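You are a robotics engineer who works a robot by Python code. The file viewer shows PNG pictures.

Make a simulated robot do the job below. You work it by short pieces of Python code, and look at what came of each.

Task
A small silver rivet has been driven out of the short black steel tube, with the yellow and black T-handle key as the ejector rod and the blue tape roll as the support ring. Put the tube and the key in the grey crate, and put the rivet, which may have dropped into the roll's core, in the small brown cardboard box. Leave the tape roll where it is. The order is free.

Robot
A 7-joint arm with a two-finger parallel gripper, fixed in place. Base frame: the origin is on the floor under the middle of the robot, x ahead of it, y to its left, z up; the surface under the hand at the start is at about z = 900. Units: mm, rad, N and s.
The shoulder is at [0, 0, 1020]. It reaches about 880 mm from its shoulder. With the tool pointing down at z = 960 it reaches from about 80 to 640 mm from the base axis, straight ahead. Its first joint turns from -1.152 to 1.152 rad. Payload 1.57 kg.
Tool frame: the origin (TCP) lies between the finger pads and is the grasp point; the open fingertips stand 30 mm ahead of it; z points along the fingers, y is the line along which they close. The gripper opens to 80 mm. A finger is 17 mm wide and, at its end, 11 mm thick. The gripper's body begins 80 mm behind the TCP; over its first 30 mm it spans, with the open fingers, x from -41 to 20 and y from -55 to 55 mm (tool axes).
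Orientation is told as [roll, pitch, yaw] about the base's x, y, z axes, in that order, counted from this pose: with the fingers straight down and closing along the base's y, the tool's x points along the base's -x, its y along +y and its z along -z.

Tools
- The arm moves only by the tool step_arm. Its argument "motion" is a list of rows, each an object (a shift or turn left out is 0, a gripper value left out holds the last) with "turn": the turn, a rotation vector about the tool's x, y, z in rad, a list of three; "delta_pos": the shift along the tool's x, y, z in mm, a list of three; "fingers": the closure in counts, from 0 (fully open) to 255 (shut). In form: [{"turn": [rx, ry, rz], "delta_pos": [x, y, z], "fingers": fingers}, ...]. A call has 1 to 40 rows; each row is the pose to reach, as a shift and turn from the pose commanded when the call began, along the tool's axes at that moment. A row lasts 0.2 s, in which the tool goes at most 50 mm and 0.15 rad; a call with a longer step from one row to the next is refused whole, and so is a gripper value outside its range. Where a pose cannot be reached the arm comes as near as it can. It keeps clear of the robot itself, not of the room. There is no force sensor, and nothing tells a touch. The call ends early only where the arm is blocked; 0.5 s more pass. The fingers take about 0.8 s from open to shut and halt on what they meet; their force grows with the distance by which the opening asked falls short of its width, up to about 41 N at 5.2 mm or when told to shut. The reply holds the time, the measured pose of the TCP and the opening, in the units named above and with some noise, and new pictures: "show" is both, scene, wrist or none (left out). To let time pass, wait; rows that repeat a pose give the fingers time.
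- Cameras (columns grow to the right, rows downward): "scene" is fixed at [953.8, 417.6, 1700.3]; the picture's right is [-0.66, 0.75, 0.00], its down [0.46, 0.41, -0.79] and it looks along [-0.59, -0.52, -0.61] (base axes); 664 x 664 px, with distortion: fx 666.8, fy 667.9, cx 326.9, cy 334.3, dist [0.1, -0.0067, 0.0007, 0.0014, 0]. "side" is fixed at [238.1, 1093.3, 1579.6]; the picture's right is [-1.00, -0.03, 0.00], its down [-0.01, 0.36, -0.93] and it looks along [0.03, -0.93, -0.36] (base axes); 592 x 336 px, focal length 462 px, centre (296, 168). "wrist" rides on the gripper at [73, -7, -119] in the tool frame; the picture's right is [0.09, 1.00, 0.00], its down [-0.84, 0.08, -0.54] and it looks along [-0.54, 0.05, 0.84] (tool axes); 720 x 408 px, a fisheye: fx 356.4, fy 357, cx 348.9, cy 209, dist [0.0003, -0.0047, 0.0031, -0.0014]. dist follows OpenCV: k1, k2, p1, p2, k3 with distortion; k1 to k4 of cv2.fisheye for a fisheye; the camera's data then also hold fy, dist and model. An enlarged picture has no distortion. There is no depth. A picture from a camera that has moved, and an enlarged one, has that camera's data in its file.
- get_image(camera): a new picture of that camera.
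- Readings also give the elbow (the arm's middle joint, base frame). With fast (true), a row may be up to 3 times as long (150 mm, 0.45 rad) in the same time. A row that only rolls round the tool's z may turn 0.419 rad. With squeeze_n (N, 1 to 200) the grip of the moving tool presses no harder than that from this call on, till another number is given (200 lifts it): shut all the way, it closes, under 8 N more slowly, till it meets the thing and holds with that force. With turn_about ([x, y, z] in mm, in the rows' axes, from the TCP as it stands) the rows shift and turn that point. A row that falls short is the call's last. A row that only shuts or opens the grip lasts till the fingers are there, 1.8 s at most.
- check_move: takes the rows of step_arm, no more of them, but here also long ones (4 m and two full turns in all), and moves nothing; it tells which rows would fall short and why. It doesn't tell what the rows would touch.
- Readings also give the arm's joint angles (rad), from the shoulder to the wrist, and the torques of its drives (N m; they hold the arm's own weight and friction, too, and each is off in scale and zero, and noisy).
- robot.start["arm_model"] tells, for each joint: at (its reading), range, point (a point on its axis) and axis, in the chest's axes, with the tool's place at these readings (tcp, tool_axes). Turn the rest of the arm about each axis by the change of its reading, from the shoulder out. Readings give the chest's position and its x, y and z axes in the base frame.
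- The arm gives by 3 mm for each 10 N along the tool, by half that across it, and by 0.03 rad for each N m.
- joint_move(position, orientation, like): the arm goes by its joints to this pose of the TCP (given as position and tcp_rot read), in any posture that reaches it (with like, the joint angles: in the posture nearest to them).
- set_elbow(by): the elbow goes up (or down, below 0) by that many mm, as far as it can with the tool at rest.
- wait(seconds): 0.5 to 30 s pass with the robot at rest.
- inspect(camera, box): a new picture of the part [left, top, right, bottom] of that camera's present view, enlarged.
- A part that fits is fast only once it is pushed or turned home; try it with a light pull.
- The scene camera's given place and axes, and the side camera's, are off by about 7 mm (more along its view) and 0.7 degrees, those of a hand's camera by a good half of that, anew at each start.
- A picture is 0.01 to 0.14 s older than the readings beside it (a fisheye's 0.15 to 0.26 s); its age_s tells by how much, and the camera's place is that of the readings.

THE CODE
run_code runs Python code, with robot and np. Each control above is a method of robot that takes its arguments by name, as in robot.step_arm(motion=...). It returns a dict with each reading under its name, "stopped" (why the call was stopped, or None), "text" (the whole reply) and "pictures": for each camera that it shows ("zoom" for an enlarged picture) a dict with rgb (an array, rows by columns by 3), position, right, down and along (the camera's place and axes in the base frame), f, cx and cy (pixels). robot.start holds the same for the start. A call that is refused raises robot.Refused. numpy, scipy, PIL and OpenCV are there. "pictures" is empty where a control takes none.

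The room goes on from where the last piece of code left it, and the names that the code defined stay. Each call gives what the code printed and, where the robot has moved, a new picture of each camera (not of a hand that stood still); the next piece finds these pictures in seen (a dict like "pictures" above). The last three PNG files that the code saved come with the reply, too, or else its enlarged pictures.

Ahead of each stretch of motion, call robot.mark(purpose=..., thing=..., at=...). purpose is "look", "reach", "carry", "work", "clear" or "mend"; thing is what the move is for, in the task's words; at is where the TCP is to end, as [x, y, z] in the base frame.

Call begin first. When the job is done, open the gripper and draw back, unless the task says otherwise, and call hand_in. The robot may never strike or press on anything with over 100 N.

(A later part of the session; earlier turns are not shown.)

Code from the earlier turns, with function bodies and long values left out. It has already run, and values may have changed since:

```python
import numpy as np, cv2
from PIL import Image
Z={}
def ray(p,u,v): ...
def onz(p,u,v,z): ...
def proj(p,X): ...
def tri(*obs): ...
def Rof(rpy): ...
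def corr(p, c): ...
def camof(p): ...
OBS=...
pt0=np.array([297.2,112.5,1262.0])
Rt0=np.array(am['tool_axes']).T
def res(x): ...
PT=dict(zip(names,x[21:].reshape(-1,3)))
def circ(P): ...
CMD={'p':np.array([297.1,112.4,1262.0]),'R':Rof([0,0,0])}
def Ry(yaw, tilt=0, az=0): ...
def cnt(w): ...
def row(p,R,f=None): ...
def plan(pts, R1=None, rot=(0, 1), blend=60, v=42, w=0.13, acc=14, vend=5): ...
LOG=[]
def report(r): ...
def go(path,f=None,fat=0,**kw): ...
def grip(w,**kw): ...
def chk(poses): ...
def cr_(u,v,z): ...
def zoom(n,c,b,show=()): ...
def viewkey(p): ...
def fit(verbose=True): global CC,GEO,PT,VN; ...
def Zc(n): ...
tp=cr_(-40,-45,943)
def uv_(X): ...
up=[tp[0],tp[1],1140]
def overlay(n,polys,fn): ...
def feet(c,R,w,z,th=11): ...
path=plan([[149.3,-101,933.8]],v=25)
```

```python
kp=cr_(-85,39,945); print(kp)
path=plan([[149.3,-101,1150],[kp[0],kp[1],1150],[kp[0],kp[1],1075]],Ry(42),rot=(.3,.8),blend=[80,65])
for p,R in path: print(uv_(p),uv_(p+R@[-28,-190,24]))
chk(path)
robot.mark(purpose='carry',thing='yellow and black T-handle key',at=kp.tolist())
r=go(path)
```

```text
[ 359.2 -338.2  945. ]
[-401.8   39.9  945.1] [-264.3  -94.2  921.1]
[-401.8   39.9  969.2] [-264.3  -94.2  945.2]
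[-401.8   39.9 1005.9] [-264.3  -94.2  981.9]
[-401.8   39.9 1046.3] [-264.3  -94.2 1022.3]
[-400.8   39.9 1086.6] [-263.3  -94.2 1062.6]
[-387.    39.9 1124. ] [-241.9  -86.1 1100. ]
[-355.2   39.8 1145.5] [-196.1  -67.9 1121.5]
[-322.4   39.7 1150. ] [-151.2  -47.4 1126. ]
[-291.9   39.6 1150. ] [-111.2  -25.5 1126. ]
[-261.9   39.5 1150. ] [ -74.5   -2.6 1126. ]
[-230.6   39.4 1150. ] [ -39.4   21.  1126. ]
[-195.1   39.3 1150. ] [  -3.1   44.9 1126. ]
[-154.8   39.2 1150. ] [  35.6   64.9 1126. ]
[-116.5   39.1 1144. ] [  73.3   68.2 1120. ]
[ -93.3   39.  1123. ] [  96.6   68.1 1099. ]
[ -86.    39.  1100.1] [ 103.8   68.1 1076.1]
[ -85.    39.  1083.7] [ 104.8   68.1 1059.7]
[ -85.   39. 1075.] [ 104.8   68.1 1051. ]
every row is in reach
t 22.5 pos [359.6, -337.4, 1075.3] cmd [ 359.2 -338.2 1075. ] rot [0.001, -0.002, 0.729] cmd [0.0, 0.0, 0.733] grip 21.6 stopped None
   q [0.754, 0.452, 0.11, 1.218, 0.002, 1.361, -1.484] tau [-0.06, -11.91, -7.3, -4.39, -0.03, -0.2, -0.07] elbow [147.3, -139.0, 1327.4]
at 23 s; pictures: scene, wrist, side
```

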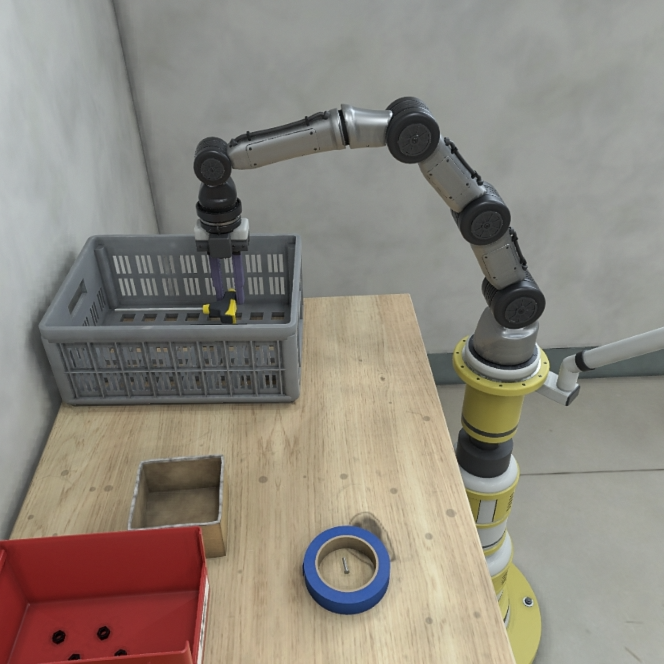

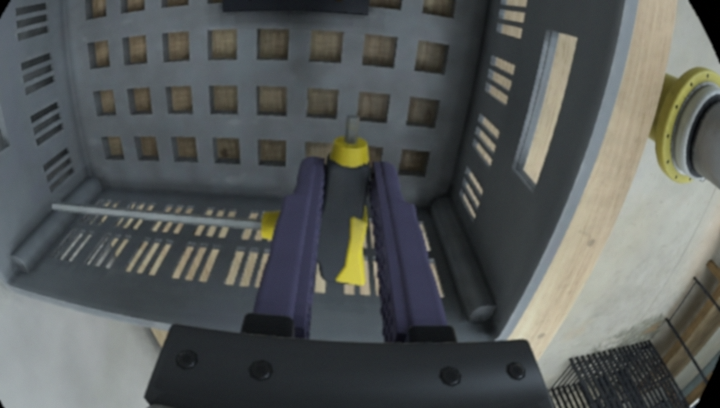

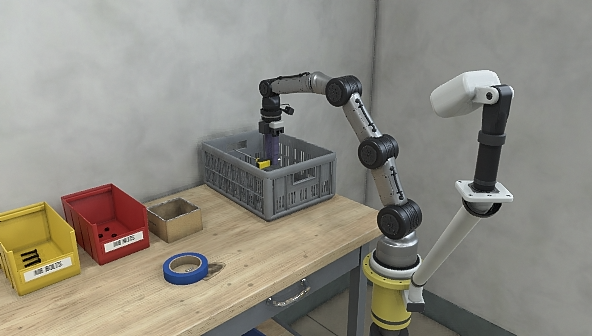

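```python
w=Zc(seen['wrist'])
for uv in [(200,193),(280,197),(445,190),(462,100),(85,140),(272,114),(272,141),(222,10),(368,13)]: print(uv,uv_(onz(w,*uv,911.7)))
vw=uv_(onz(w,280,197,911.7))[1]
assert vw>112
r=go(plan([[kp[0],kp[1],944.6]],v=35,vend=3))
```

```text
(200, 193) [ 53.3 139.6 911.7]
(280, 197) [-28.6 138.1 911.7]
(445, 190) [-184.9  117.2  911.7]
(462, 100) [-181.8   28.3  911.7]
(85, 140) [185.6  83.9 911.7]
(272, 114) [-21.8  56.1 911.7]
(272, 141) [-21.8  81.1 911.7]
(222, 10) [ 21.5 -32.6 911.7]
(368, 13) [-94.4 -33.6 911.7]
t 24.3 pos [360.7, -337.7, 945.3] cmd [ 359.2 -338.2  944.6] rot [0.0, -0.004, 0.729] cmd [0.0, 0.0, 0.733] grip 21.6 stopped None
   q [0.756, 0.48, 0.281, 1.381, 0.003, 0.998, -1.487] tau [0.23, -10.81, -6.39, -3.49, -0.01, -0.33, -0.08] elbow [170.1, -159.0, 1298.2]
at 24 s; pictures: scene, wrist, side
```

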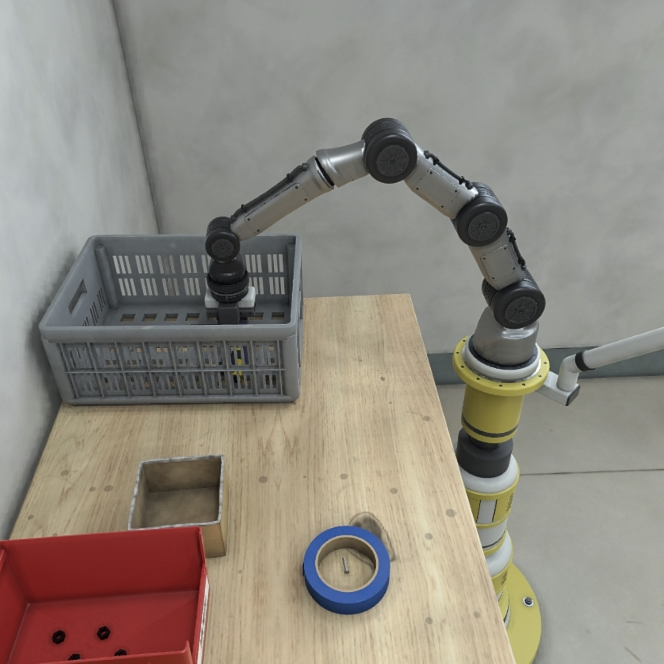

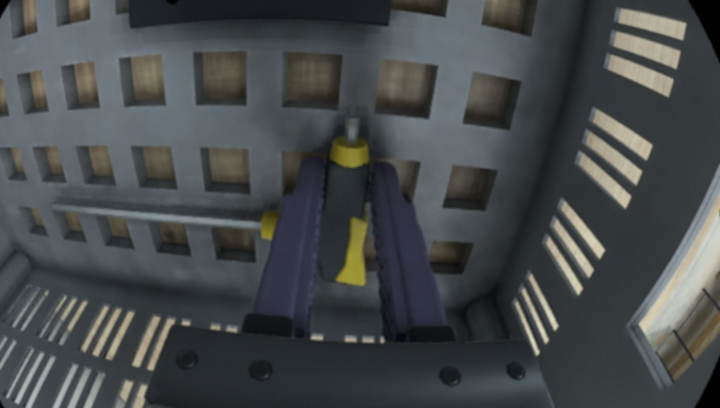

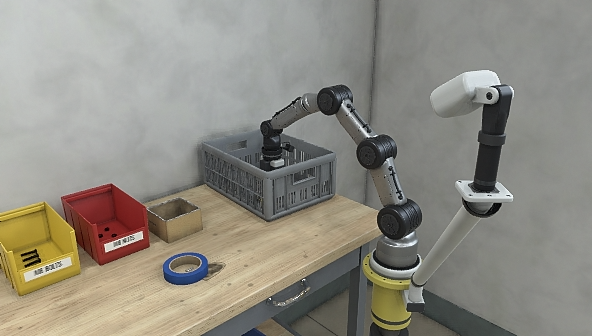

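```python
rd=PT['rivet head']-PT['rivet tip']; rd[2]=0; rd/=np.linalg.norm(rd); ryaw=np.degrees(np.arctan2(rd[1],rd[0]))
g=PT['rivet head']-5.5*rd; print(g,ryaw)
up=[kp[0],kp[1],1145]
robot.mark(purpose='clear',thing='yellow and black T-handle key',at=up)
r=grip(42)
path=plan([up,[455,-125,1145],[g[0],g[1],1060],[g[0],g[1],970]],Ry(ryaw),rot=(.3,.8),blend=[70,100,60])
for p,R in path: print(p,uv_(p)[1].round())
chk(path)
robot.mark(purpose='reach',thing='small silver rivet',at=[float(g[0]),float(g[1]),930])
r=go(path,f=cnt(24),fat=8)
```

```text
[547.6  80.  903.1] 51.02572898960472
t 24.9 pos [358.5, -337.9, 942.0] cmd [ 359.2 -338.2  944.6] rot [0.0, -0.004, 0.729] cmd [0.0, 0.0, 0.733] grip 42.3 stopped None
   q [0.756, 0.478, 0.283, 1.386, 0.003, 0.993, -1.487] tau [-0.27, -11.46, -7.33, -4.16, -0.08, -0.04, 0.03] elbow [170.1, -159.0, 1298.2]
[ 359.2 -338.2  956. ] 39.0
[ 359.2 -338.2  980.4] 39.0
[ 359.2 -338.2 1017.5] 39.0
[ 359.2 -338.2 1058.1] 39.0
[ 360.2 -336.  1098.5] 41.0
[ 368.7 -317.  1132.4] 60.0
[ 384.3 -282.3 1144.7] 95.0
[ 401.  -245.3 1145. ] 132.0
[ 417.6 -208.2 1144.9] 169.0
[ 434.2 -171.3 1142.8] 206.0
[ 450.7 -134.5 1137.7] 243.0
[ 467.1  -98.3 1129.6] 279.0
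[ 483.1  -62.7 1118.5] 315.0
[ 498.9  -27.9 1104.7] 350.0
[ 514.5    6.7 1090.4] 384.0
[ 530.    41.  1075.2] 419.0
[ 542.    67.7 1049.5] 445.0
[ 546.9   78.5 1019.7] 456.0
[547.6  80.  995.4] 458.0
[547.6  80.  978.8] 458.0
[547.6  80.  970. ] 458.0
every row is in reach
t 29.5 pos [547.2, 81.5, 969.3] cmd [547.6  80.  970. ] rot [-0.001, 0.0, 0.886] cmd [0.0, 0.0, 0.891] grip 24.3 stopped None
   q [-0.147, 0.661, 0.192, 1.075, 0.002, 1.213, -0.74] tau [0.12, -13.67, -7.62, -4.11, -0.06, -0.15, -0.06] elbow [271.6, 39.0, 1264.2]
at 29 s; pictures: scene, wrist, side
```

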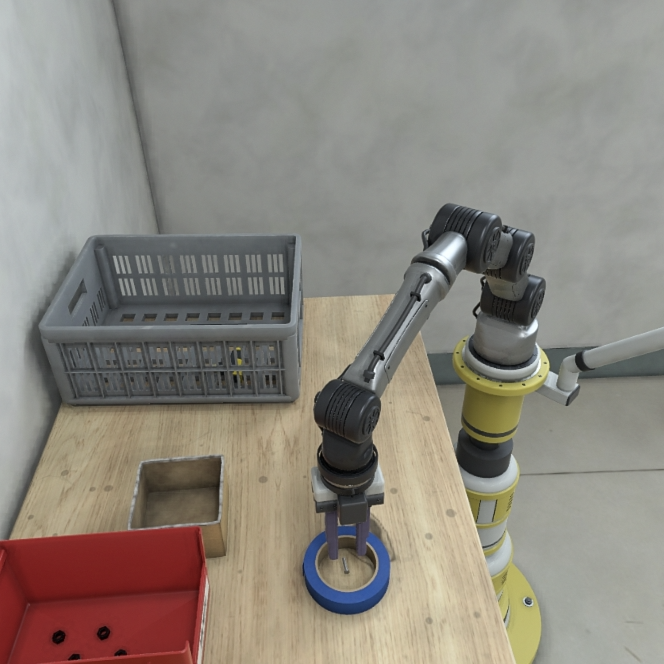

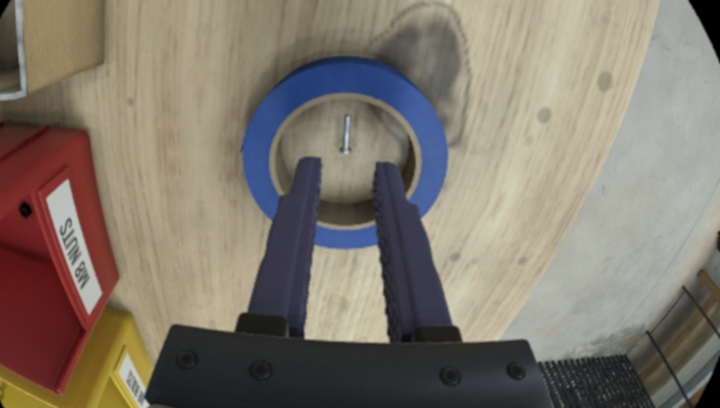

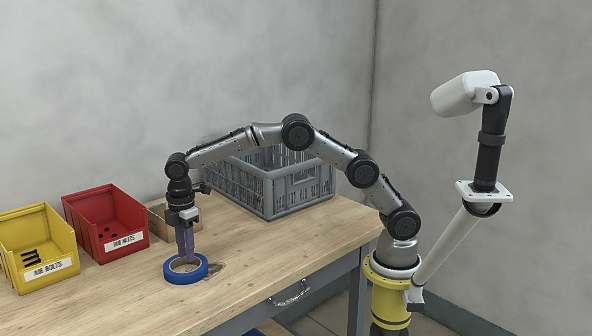

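```python
zoom('w6riv','wrist',[290,95,410,215],['rivet tip','rivet head'])
zoom('s6riv','scene',[292,505,402,615],['rivet tip','rivet head'])
zoom('w6knot','wrist',[440,40,640,240],['T knot','T knot2'])
pm=np.array(r['position']); Rm=Rof(r['tcp_rot'])
W=pm+np.array([[sx*8.2,sy*(24.3/2+.8),30] for sy in(-1,1) for sx in (1,-1)])@Rm.T
print(proj(Zc('w6riv'),W),proj(Zc('s6riv'),W))
```

```text
w6riv rivet tip [369.  131.1]
w6riv rivet head [350.9 344.8]
s6riv rivet tip [311.1 323.2]
s6riv rivet head [328.9 403.1]
w6knot T knot [291.6 350.9]
w6knot T knot2 [334.9 -98.2]
[[223.5 366.2]
 [213.5 540.9]
 [535.9 390.4]
 [510.6 562.6]] [[265.9 262.1]
 [278.9 327.3]
 [383.4 245.2]
 [398.1 309.9]]
at 29 s; pictures: 064_zoom.png, 065_zoom.png, 066_zoom.png
```

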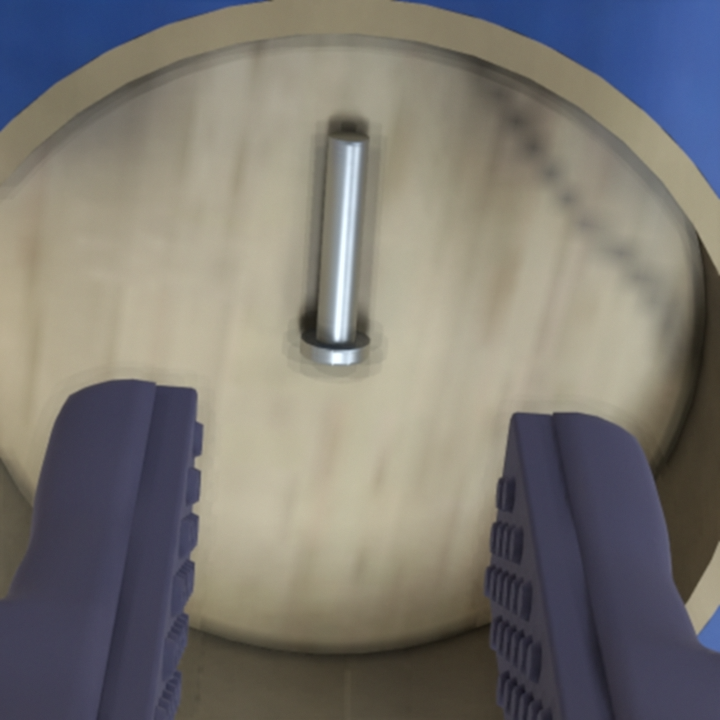

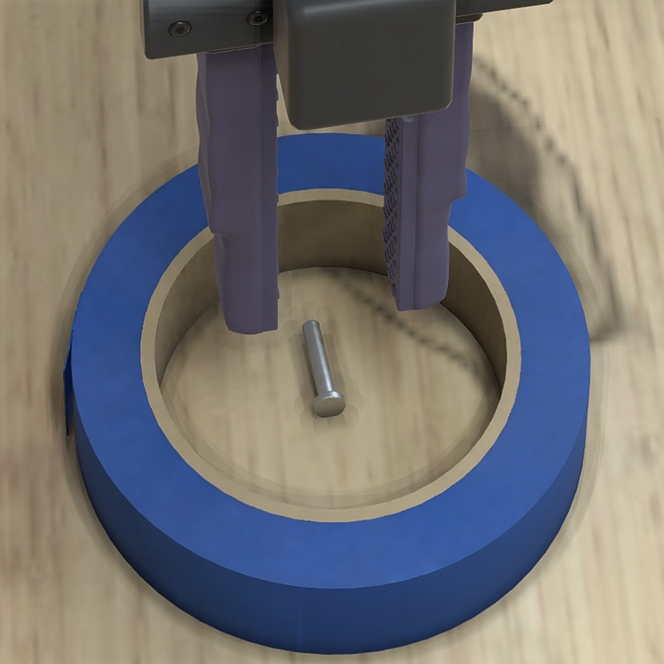

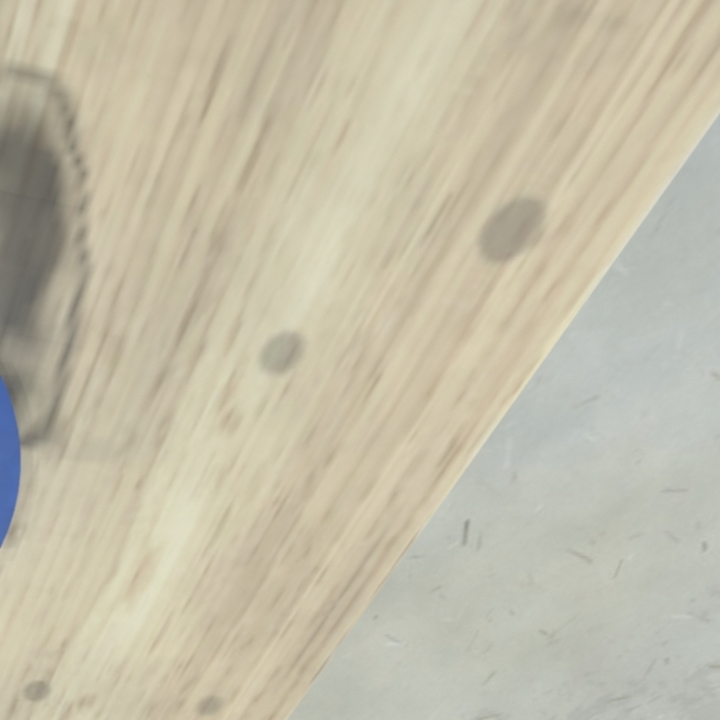

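```python
c0=Zc('fl')
CT=dict(position=Rt0.T@(c0['position']-pt0),right=Rt0.T@c0['right'],down=Rt0.T@c0['down'],along=Rt0.T@c0['along'])
def wcam(n,p,R):
    q=dict(Z[n] if isinstance(n,str) else n)
    q['position']=p+R@CT['position']
    for k in ('right','down','along'): q[k]=R@CT[k]
    return q
print(CT['position'])
wc=wcam('w6riv',pm,Rm); print(proj(wc,W))
for nm,a,b in [('tip',(348,136),(311,323)),('head',(336,352),(329,403))]:
    X,e=tri((wc,*a),(Zc('s6riv'),*b)); print(nm,X,e,'tool',Rm.T@(X-pm))
# sizes
zz=902.5
print('shank',np.linalg.norm(onz(wc,322,240,zz)-onz(wc,361,243,zz)),'head',np.linalg.norm(onz(wc,302,346,zz)-onz(wc,370,350,zz)))
# fingertip corner seen by both
print(tri((wc,513,414),(Zc('s6riv'),384,245)),W[2])
OBS['rivet tip'].append(('w6riv',348,136)); OBS['rivet head'].append(('w6riv',336,352)); OBS['T knot'].append(('w6knot',282,353))
fit()
for rr in LOG[-1:]: print(rr['text'])
```

```text
[  79.4   -7.1 -124.6]
[[199.  389. ]
 [190.8 562.7]
 [511.7 412.5]
 [488.1 583.7]]
tip [536.9  66.9 900.3] [np.float64(0.1), np.float64(0.1)] tool [17.8 -1.2 69. ]
head [550.3  83.9 901.9] [np.float64(0.1), np.float64(0.1)] tool [-3.8 -0.9 67.4]
shank 3.8209052298910047 head 6.854756478534958
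(array([532. ,  83.4, 939.4]), [np.float64(0.0), np.float64(0.0)]) [532.   83.3 939.3]
[[-0.369, 1.0552, 7.2423, 0.0053, -0.0082, 0.0066], [-1.4282, -3.0228, 1.9232, -0.0003, 0.0032, 0.001], [-0.7703, -1.8868, -9.3867, -0.0009, 0.0017, 0.0105]] [ 40.9   8.2 899.1] [0.2 0.1 1. ] 18.798911575898757 101
rivet tip [538.5  67.6 901.5] [0.6 0.6 1.1]
rivet head [551.7  84.6 903.3] [0.6 0.6 1.1]
hole1 [386.4  80.1 915.4] [0.5 0.5 1. ]
hole2 [366.1 142.  915.5] [0.5 0.5 1. ]
T knot [432.9 133.2 899.1] [0.5 0.5 1. ]
T knot2 [402.1  49.5 899.1] [0.6 0.6 1. ]
T knot3 [ 200.1 -179.4  899.2] [1. 1. 1.]
T knot4 [ 515.6 -113.2  899.1] [0.9 1.  1. ]
key tip [ 141.8 -290.4  902.2] [1.3 1.3 1.5]
key short [118.2 -93.4 909.5] [1.1 0.9 1.2]
key neck [ 169.6 -149.8  908.9] [1.1 1.  1.4]
box1 [ 560.3 -141.8  970.4] [0.8 1.  1.2]
box2 [ 644.2 -221.   970.5] [0.9 1.2 1.4]
box3 [639.8 -57.1 969.6] [1.  1.4 1.7]
T box1b [ 559.5 -142.8  899.2] [1.1 1.1 1. ]
T box3b [639.6 -56.3 899.1] [0.9 1.1 1. ]
crate1 [ 362.1 -185.6 1067.2] [3.9 5.5 5.5]
crate2 [ 622.  -478.7 1068.9] [ 5.2 14.1  9.5]
crate3 [ 408.5 -666.9 1070.6] [ 7.9 17.5 10. ]
crate4 [ 148.6 -377.3 1069.3] [ 8.6 11.3  8. ]
floor0 [ 222.1 -413.   911.8] [0.9 1.  1.8]
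floor3 [ 258.7 -414.9  911.9] [0.8 0.9 1.7]
floor9 [ 315.6 -478.8  911.6] [0.9 1.1 1.5]
t: 29.5
position: [547.2, 81.5, 969.3]
tcp_rot: [-0.001, 0.0, 0.886]
grip_width: 24.3
joint angles: [-0.147, 0.661, 0.192, 1.075, 0.002, 1.213, -0.74]
joint torques: [0.12, -13.67, -7.62, -4.11, -0.06, -0.15, -0.06]
elbow: [271.6, 39.0, 1264.2]
joints allow a turn about the tool's z of: [3.665, -2.269]
chest position: [0.5, 0.6, 1021.2]
chest axes: [[1.0, 0.0, 0.0], [0.0, 1.0, 0.0], [0.0, 0.0, 1.0]]
at 29 s; pictures: none, as the robot has not moved
```

```python
tg=CMD['p']+CMD['R']@[1.7,-.7,40.2]; print(tg)
r=go(plan([tg],v=16,acc=8,vend=2))
zoom('w7riv','wrist',[290,110,410,230])
zoom('s7riv','scene',[292,505,402,615])
```

```text
[547.1  78.3 929.8]
t 30.7 pos [546.4, 79.0, 929.9] cmd [547.1  78.3 929.8] rot [0.001, 0.0, 0.886] cmd [0.0, 0.0, 0.891] grip 24.5 stopped None
   q [-0.143, 0.677, 0.241, 1.112, 0.0, 1.114, -0.744] tau [-0.76, -11.44, -7.27, -4.46, -0.09, -0.48, 0.01] elbow [277.6, 41.3, 1252.7]
at 31 s; pictures: scene, wrist, side, 068_zoom.png, 069_zoom.png
```

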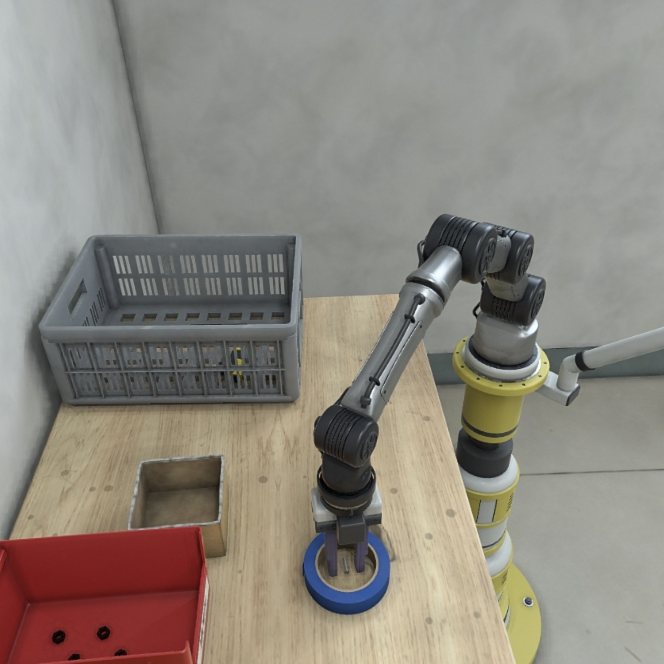

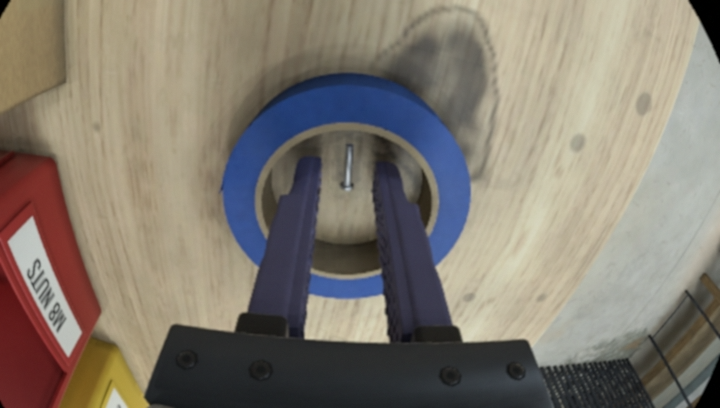

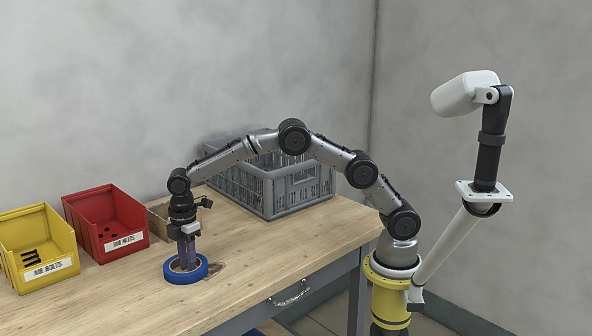

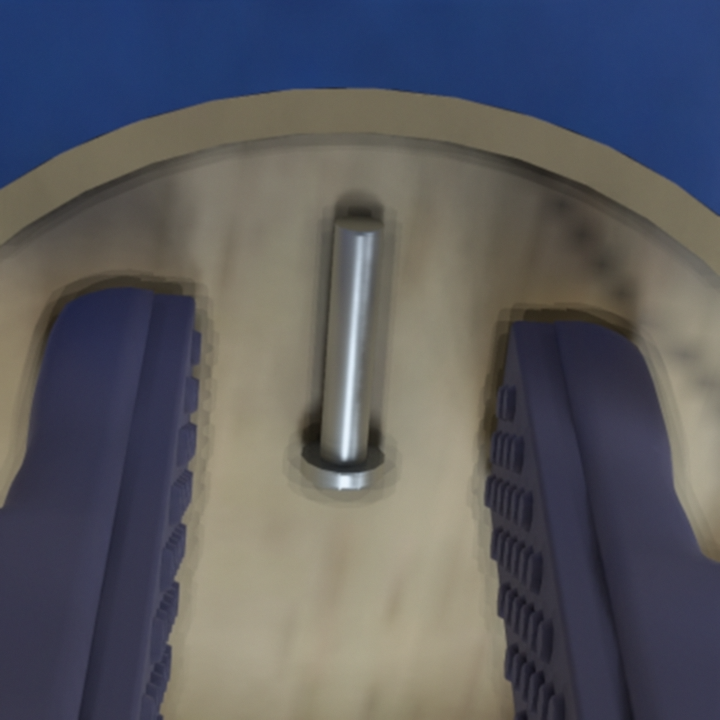

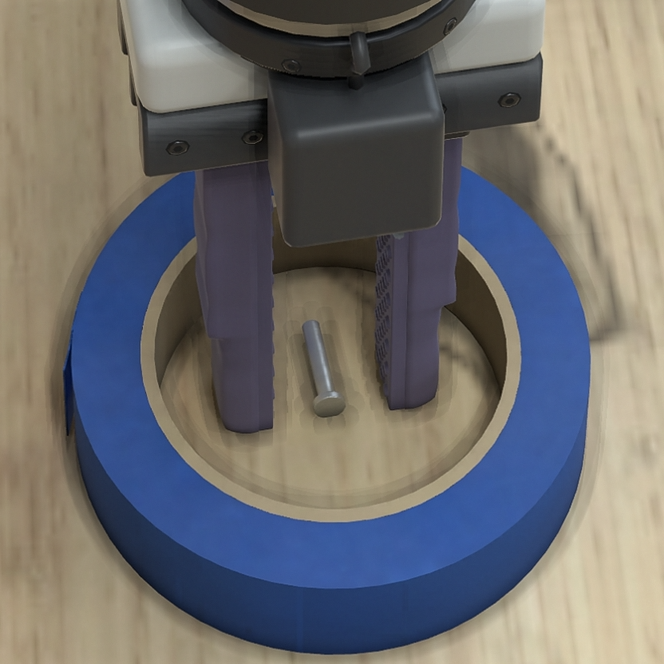

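```python
r=grip(0,squeeze_n=20)
zoom('w8riv','wrist',[290,110,410,230])
zoom('s8riv','scene',[292,505,402,615])
zoom('s8red','scene',[0,430,234,664])
```

```text
t 32.3 pos [546.7, 79.3, 929.9] cmd [547.1  78.3 929.8] rot [0.002, -0.001, 0.892] cmd [0.0, 0.0, 0.891] grip 5.7 stopped None
   q [-0.145, 0.677, 0.241, 1.11, 0.0, 1.114, -0.747] tau [0.0, -11.82, -6.69, -3.75, -0.1, -0.18, -0.03] elbow [277.6, 41.3, 1252.7]
at 32 s; pictures: scene, wrist, side, 072_zoom.png, 073_zoom.png, 074_zoom.png
```

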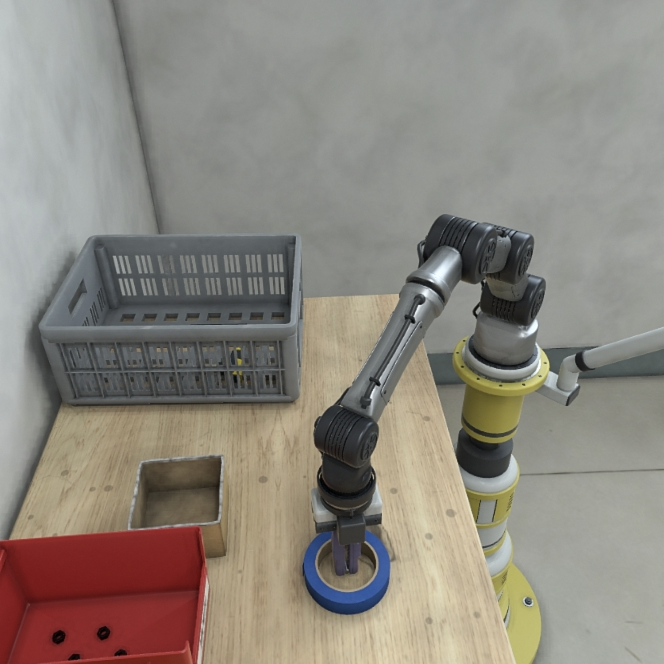

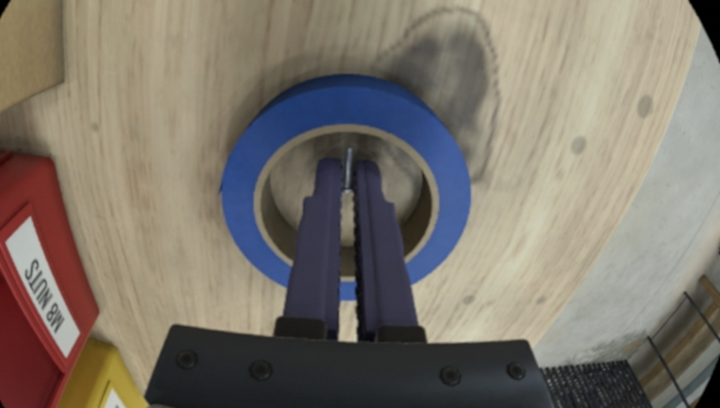

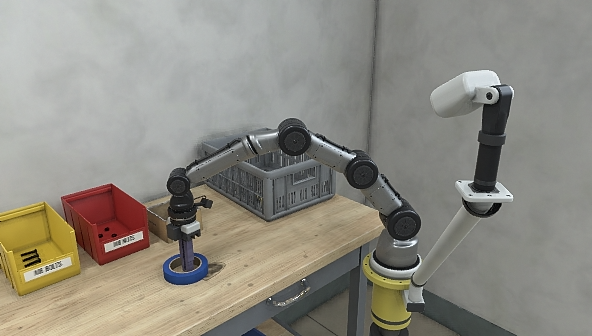

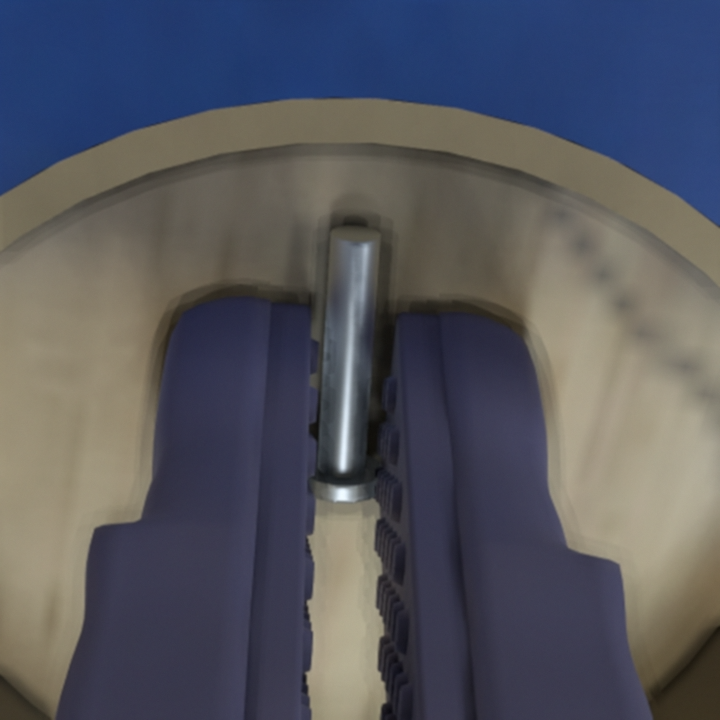

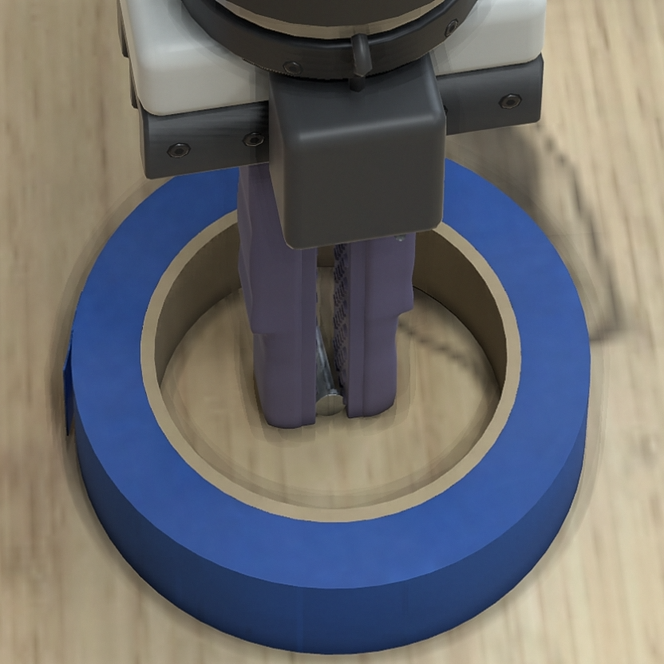

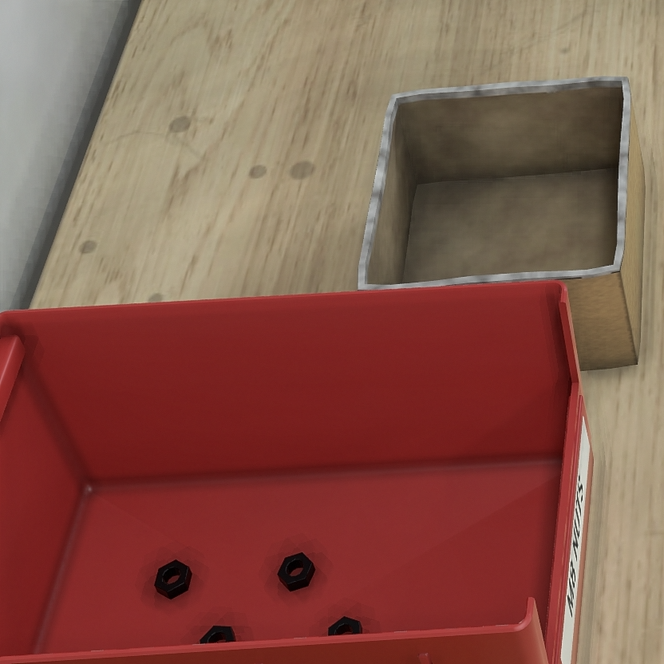

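```python
red=tri((Zc('s8red'),564,285),(Zc('sbox'),110,107)); print(red, onz(Zc('s8red'),5,312,red[0][2]))
top=[onz(Zc('box'),*uv,970) for uv in [(141,126),(538,98),(523,412),(88,447)]]; print(np.array(top),np.mean(top,0))
for z in (899,901,903,905,908): print(z,onz(Zc('box'),174,270,z),onz(Zc('box'),530,240,z))
bc=np.mean(top,0)
for tl,yw in ((12,45),(14,45)):
    Rb=Ry(yw,tl,-12); tipb=np.array([bc[0]-8,bc[1]+1,904]); pb=tipb-30*Rb[:,2]; pa=pb+[-6,1,85]
    print(pb,pa)
    body=np.array([[x,y,z] for x in(-41,20) for y in(-55,55) for z in (-80,-110)])@Rb.T+pb
    print(body)
    path=plan([[547.1,78.3,1025],pa+[0,0,10],pa],Rb,rot=(.15,.8),blend=[55,40]); chk(path)
```

```text
(array([ 682.5,  -34.6, 1024.5]), [np.float64(0.9), np.float64(0.9)]) [ 843.5 -197.  1024.5]
[[ 645.7 -215.1  970. ]
 [ 566.3 -139.6  970. ]
 [ 639.4  -62.2  970. ]
 [ 719.  -137.1  970. ]] [ 642.6 -138.5  970. ]
899 [ 642.9 -223.8  899. ] [ 567.1 -153.7  899. ]
901 [ 643.7 -222.2  901. ] [ 568.  -152.3  901. ]
903 [ 644.4 -220.6  903. ] [ 569.  -150.9  903. ]
905 [ 645.2 -219.   905. ] [ 569.9 -149.4  905. ]
908 [ 646.4 -216.6  908. ] [ 571.4 -147.3  908. ]
[ 628.5 -136.2  933.3] [ 622.5 -135.2 1018.3]
[[ 678.6 -142.3 1025.8]
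 [ 672.5 -141.  1055.2]
 [ 602.8  -65.  1006.6]
 [ 596.7  -63.7 1036. ]
 [ 636.2 -185.6 1018.9]
 [ 630.1 -184.3 1048.3]
 [ 560.4 -108.3  999.7]
 [ 554.3 -107.  1029.1]]
every row is in reach
[ 627.5 -136.   933.1] [ 621.5 -135.  1018.1]
[[ 674.5 -141.5 1027.3]
 [ 667.4 -139.9 1056.4]
 [ 599.4  -64.2 1005. ]
 [ 592.3  -62.7 1034.1]
 [ 632.3 -184.8 1019.3]
 [ 625.2 -183.3 1048.4]
 [ 557.2 -107.6  996.9]
 [ 550.1 -106.1 1026. ]]
every row is in reach
at 32 s; pictures: scene, wrist, side
```

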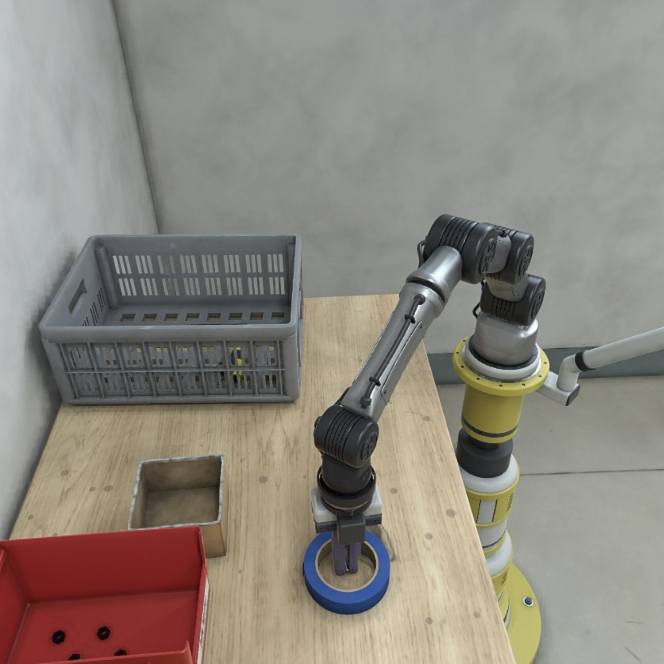

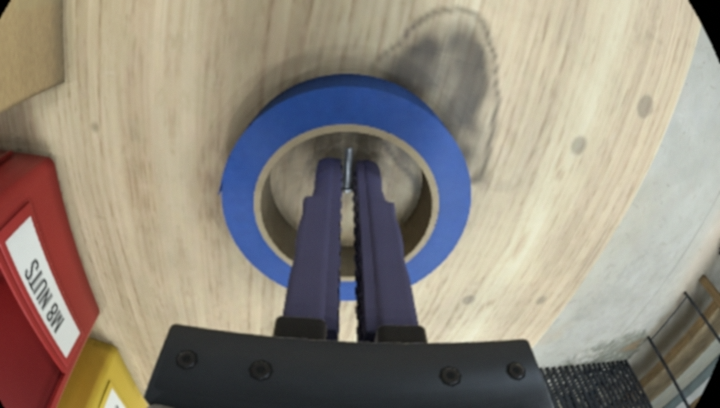

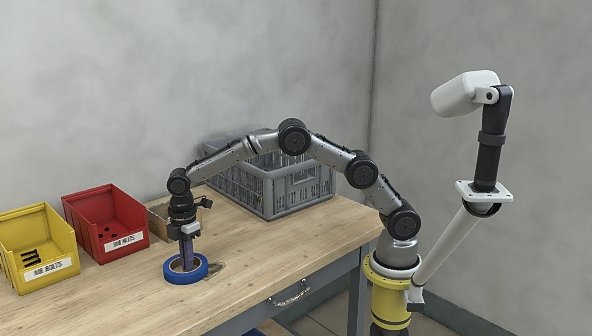

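```python
Rb=Ry(45,12,-12); tipb=np.array([bc[0]-6,bc[1]+1,906]); pb=tipb-30*Rb[:,2]; pa=pb+[-6,1,78]
path=plan([[547.1,78.3,1032],pa+[0,0,19],pa],Rb,rot=(.2,.85),blend=[55,40],v=36,acc=10)
for p,R in path: print(p+30*R[:,2],end=' ')
chk(path+[(pb,Rb)])
robot.mark(purpose='carry',thing='small silver rivet',at=pb.tolist())
r=go(path)
```

```text
[547.1  78.3 909.1] [547.1  78.3 927.5] [547.2  78.  954.9] [551.7  67.  986.3] [ 562.9   38.6 1001.2] [ 575.8    6.2 1002.2] [ 588.8  -26.4 1002.4] [ 601.4  -58.4 1002.7] [ 612.1  -86.1 1002.9] [ 620.5 -108.6 1002.6] [ 626.6 -125.4  999. ] [ 630.  -134.8  991.2] [ 630.6 -136.5  984. ] every row is in reach
t 35.4 pos [623.4, -134.9, 1012.8] cmd [ 624.5 -135.2 1013.3] rot [-0.174, -0.117, 0.792] cmd [-0.176, -0.113, 0.795] grip 5.7 stopped None
   q [0.215, 0.838, 0.075, 0.773, 0.003, 1.246, -0.998] tau [-0.32, -14.66, -8.01, -4.73, -0.1, -0.16, 0.0] elbow [295.3, -65.5, 1233.3]
at 35 s; pictures: scene, wrist, side
```

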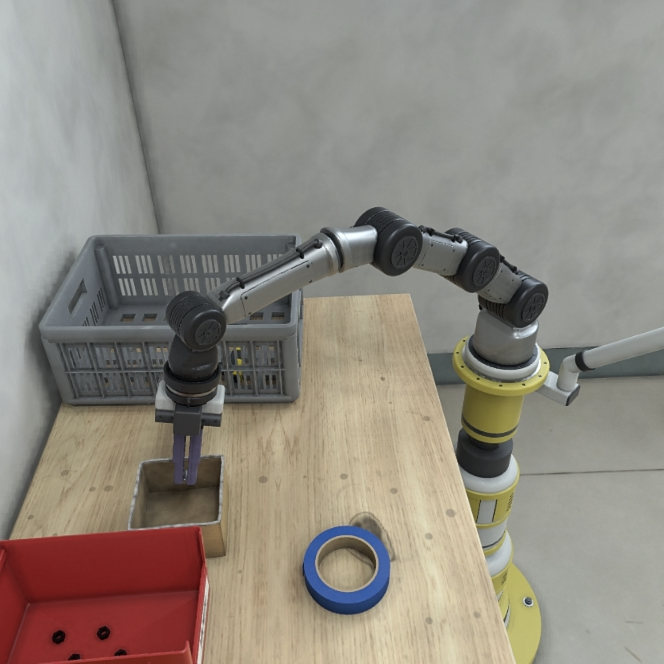

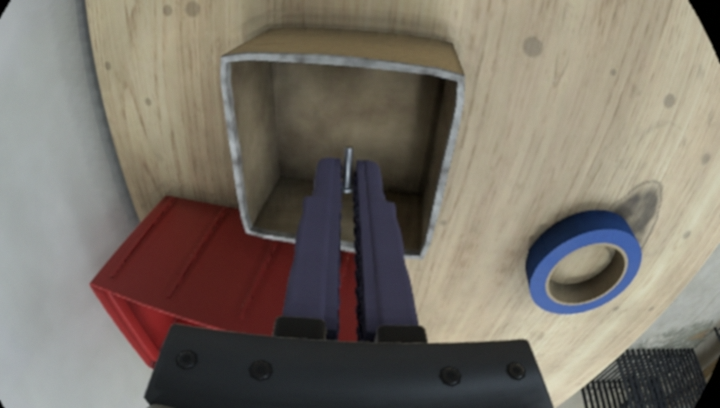

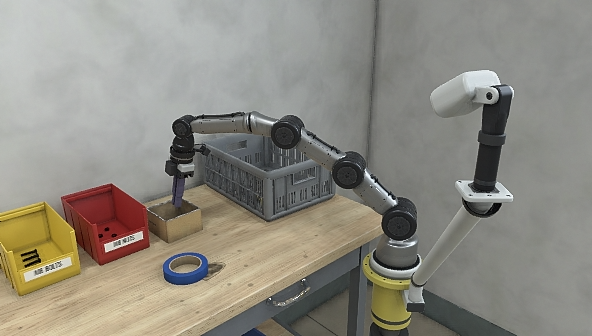

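```python
zoom('w9box','wrist',[215,20,475,280],['box1','box2','box3'])
pm=np.array(r['position']); Rm=Rof(r['tcp_rot']); wc=wcam('w9box',pm,Rm)
for z in (902,906,910):
    print(z,[proj(wc,onz(Zc('box'),*uv,z))[0] for uv in [(174,270),(350,257),(530,240),(160,350),(147,440)]])
im=Z['w9box']['rgb'].astype(float); Image.fromarray(np.clip(255*(im/255*1.8)**.8,0,255).astype(np.uint8)).save('w9b.png')
im=Z['box']['rgb'].astype(float); Image.fromarray(np.clip(255*(im/255*1.8)**.8,0,255).astype(np.uint8)).save('s9b.png')
```

```text
w9box box1 [662.6 183.1]
w9box box2 [ 32.1 123.2]
w9box box3 [547.3 645.3]
902 [array([163.2,  62.8]), array([363.3,  80.5]), array([581.9,  93.4]), array([173.3, 182. ]), array([185., 291.])]
906 [array([163. ,  81.6]), array([363.1,  99.8]), array([581.7, 113.3]), array([173.1, 199.3]), array([184.9, 307. ])]
910 [array([162.8, 100.6]), array([362.9, 119.4]), array([581.4, 133.4]), array([172.9, 216.8]), array([184.7, 323.1])]
at 35 s; pictures: w9b.png, s9b.png
```

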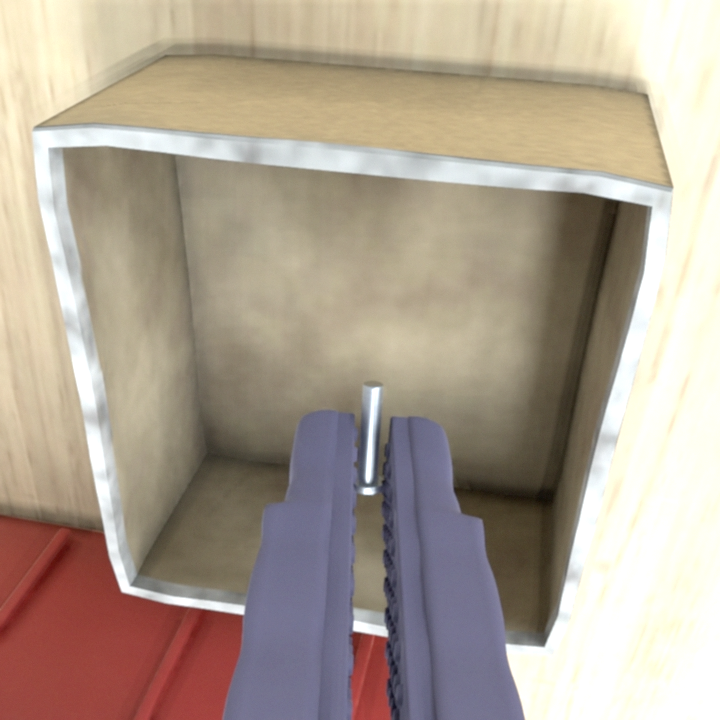

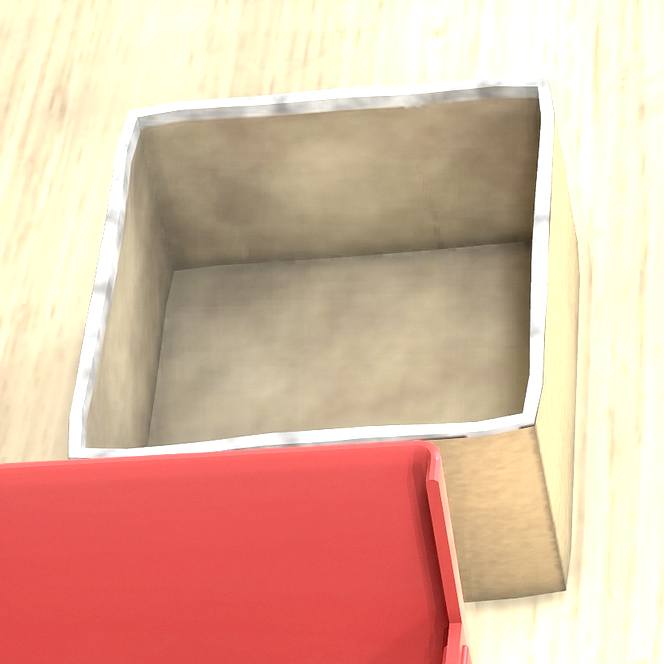

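```python
print([onz(wc,*uv,970) for uv in [(63,148),(650,207),(545,634),(138,576)]])
print('outer bottom',onz(wc,166,55,899.3),onz(wc,648,95,899.3),'outer top',onz(wc,34,127,970),onz(wc,672,188,970))
for z in (900,903,906,909,912,915): print(z,onz(wc,207,455,z),onz(wc,553,500,z),onz(wc,176,156,z),onz(wc,617,203,z),onz(Zc('box'),174,270,z))
# texture match on the floor between the two views
def ortho(cam,z,xs,ys):
    A,B=np.meshgrid(xs,ys); X=bc[:2]+A[...,None]*np.array([.707,.707])+B[...,None]*np.array([-.707,.707])
    uv=proj(cam,np.c_[X.reshape(-1,2),np.full(A.size,z)]).reshape(A.shape+(2,)).astype(np.float32)
    g=cv2.remap(cam['rgb'].astype(np.float32).mean(2),uv[...,0],uv[...,1],cv2.INTER_LINEAR)
    return cv2.GaussianBlur(g,(0,0),1.5)-cv2.GaussianBlur(g,(0,0),10)
xs=np.arange(-30,10,.5); ys=np.arange(-40,35,.5)
for z in range(898,918,1):
    a=ortho(wc,z,xs,ys); b=ortho(Zc('box'),z,xs,ys); print(z,round(np.corrcoef(a.ravel(),b.ravel())[0,1],2),end='; ')
```

```text
[array([ 641.4, -215.5,  970. ]), array([ 562.7, -141. ,  970. ]), array([635.8, -63.8, 970. ]), array([ 715.9, -136.8,  970. ])]
outer bottom [ 643.3 -222.4  899.3] [ 557.1 -141.3  899.3] outer top [ 642.8 -221.4  970. ] [ 558.3 -141.6  970. ]
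900 [ 724.8 -134.8  900. ] [639.5 -55.9 900. ] [ 659.4 -204.9  900. ] [ 575.4 -124.4  900. ] [ 643.3 -223.   900. ]
903 [ 722.4 -135.5  903. ] [638.3 -57.7 903. ] [ 657.9 -204.7  903. ] [ 575.  -125.3  903. ] [ 644.4 -220.6  903. ]
906 [ 720.1 -136.3  906. ] [637.1 -59.4 906. ] [ 656.4 -204.6  906. ] [ 574.7 -126.2  906. ] [ 645.6 -218.2  906. ]
909 [ 717.7 -137.   909. ] [635.9 -61.2 909. ] [ 654.9 -204.4  909. ] [ 574.3 -127.1  909. ] [ 646.8 -215.8  909. ]
912 [ 715.4 -137.8  912. ] [634.7 -63.  912. ] [ 653.4 -204.2  912. ] [ 573.9 -127.9  912. ] [ 647.9 -213.4  912. ]
915 [ 713.  -138.5  915. ] [633.4 -64.8 915. ] [ 652. -204.  915.] [ 573.5 -128.8  915. ] [ 649.1 -211.   915. ]
898 -0.1; 899 -0.09; 900 -0.07; 901 -0.01; 902 0.08; 903 0.17; 904 0.24; 905 0.23; 906 0.15; 907 -0.0; 908 -0.11; 909 -0.14; 910 -0.14; 911 -0.13; 912 -0.09; 913 -0.01; 914 -0.04; 915 -0.05; 916 -0.04; 917 -0.02;
at 35 s; pictures: none, as the robot has not moved
```

```python
tipb=np.array([bc[0]-4,bc[1],908.8]); pb=tipb-30*Rb[:,2]
path=plan([pb],v=24,acc=10,vend=2); chk(path)
r=go(path)
zoom('w10','wrist',[270,90,430,250])
```

```text
every row is in reach
t 36.9 pos [633.1, -137.7, 937.1] cmd [ 632.5 -137.2  938.1] rot [-0.172, -0.117, 0.792] cmd [-0.176, -0.113, 0.795] grip 5.7 stopped None
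   q [0.215, 0.88, 0.155, 0.824, 0.003, 1.079, -0.998] tau [-0.72, -15.41, -8.09, -4.3, -0.09, -0.35, 0.01] elbow [309.2, -65.5, 1207.8]
at 37 s; pictures: scene, wrist, side, 085_zoom.png
```

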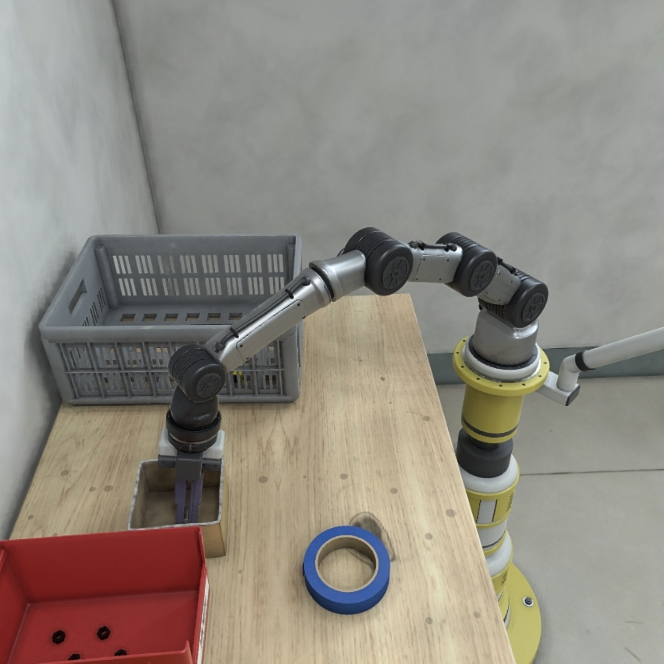

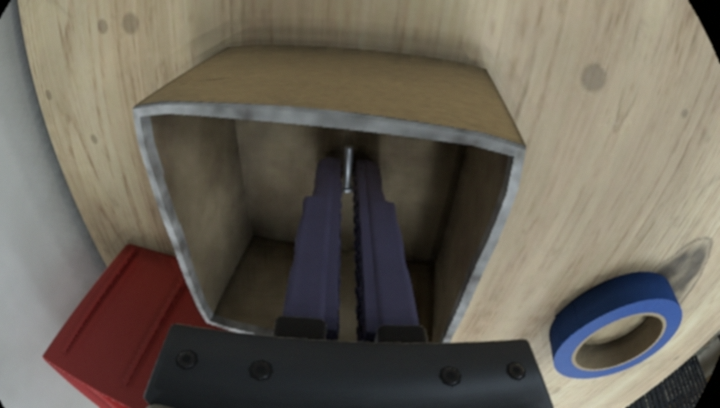

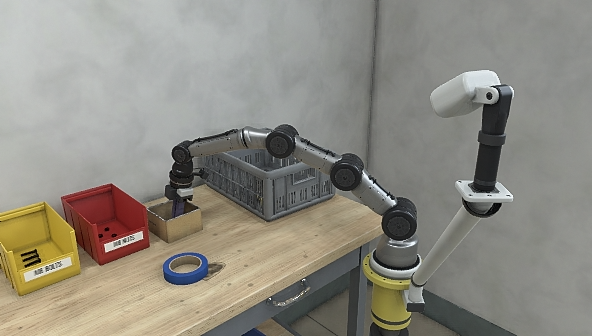

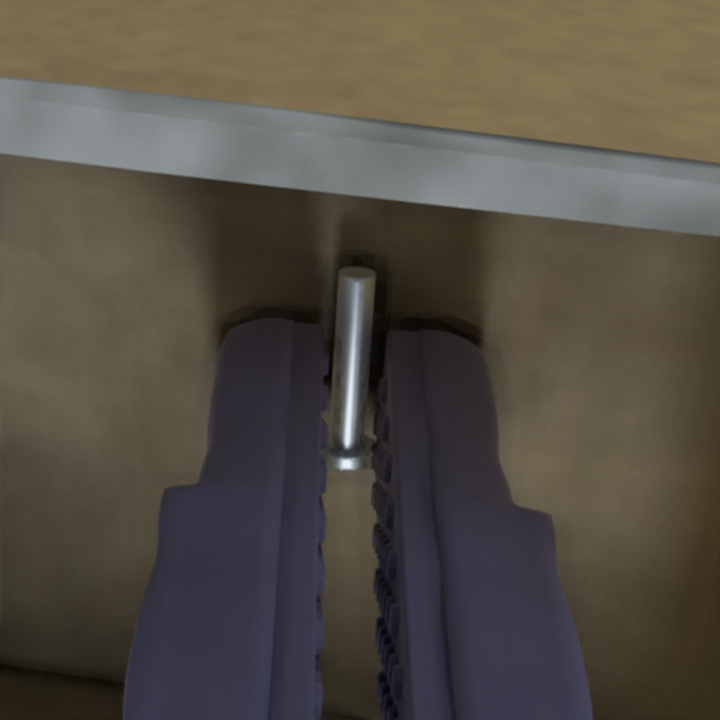

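```python
end=np.array([520,-135,1130.])
robot.mark(purpose='clear',thing='small silver rivet',at=end.tolist())
r=grip(15,squeeze_n=200)
zoom('w11','wrist',[270,90,430,250])
path=plan([pb+[-12,2,100],end],Ry(45),rot=(.35,1),blend=40,v=38,acc=10)
for p,R in path: print(p+30*R[:,2],end=' ')
chk(path)
```

```text
t 37.5 pos [634.0, -135.4, 937.1] cmd [ 632.5 -137.2  938.1] rot [-0.172, -0.117, 0.792] cmd [-0.176, -0.113, 0.795] grip 14.7 stopped None
   q [0.213, 0.878, 0.154, 0.822, 0.003, 1.079, -0.997] tau [-0.12, -13.93, -7.73, -4.18, -0.1, -0.18, -0.03] elbow [306.5, -67.2, 1207.8]
[ 637.4 -138.3  918.7] [ 635.  -137.9  938.4] [ 631.5 -137.3  968. ] [ 620.9 -136.6 1003.7] [ 597.6 -136.1 1033.2] [ 572.6 -135.7 1054.5] [ 552.3 -135.4 1071.8] [ 536.8 -135.2 1085.2] [ 526.1 -135.1 1094.6] [ 520. -135. 1100.] every row is in reach
at 38 s; pictures: scene, wrist, side, 088_zoom.png
```

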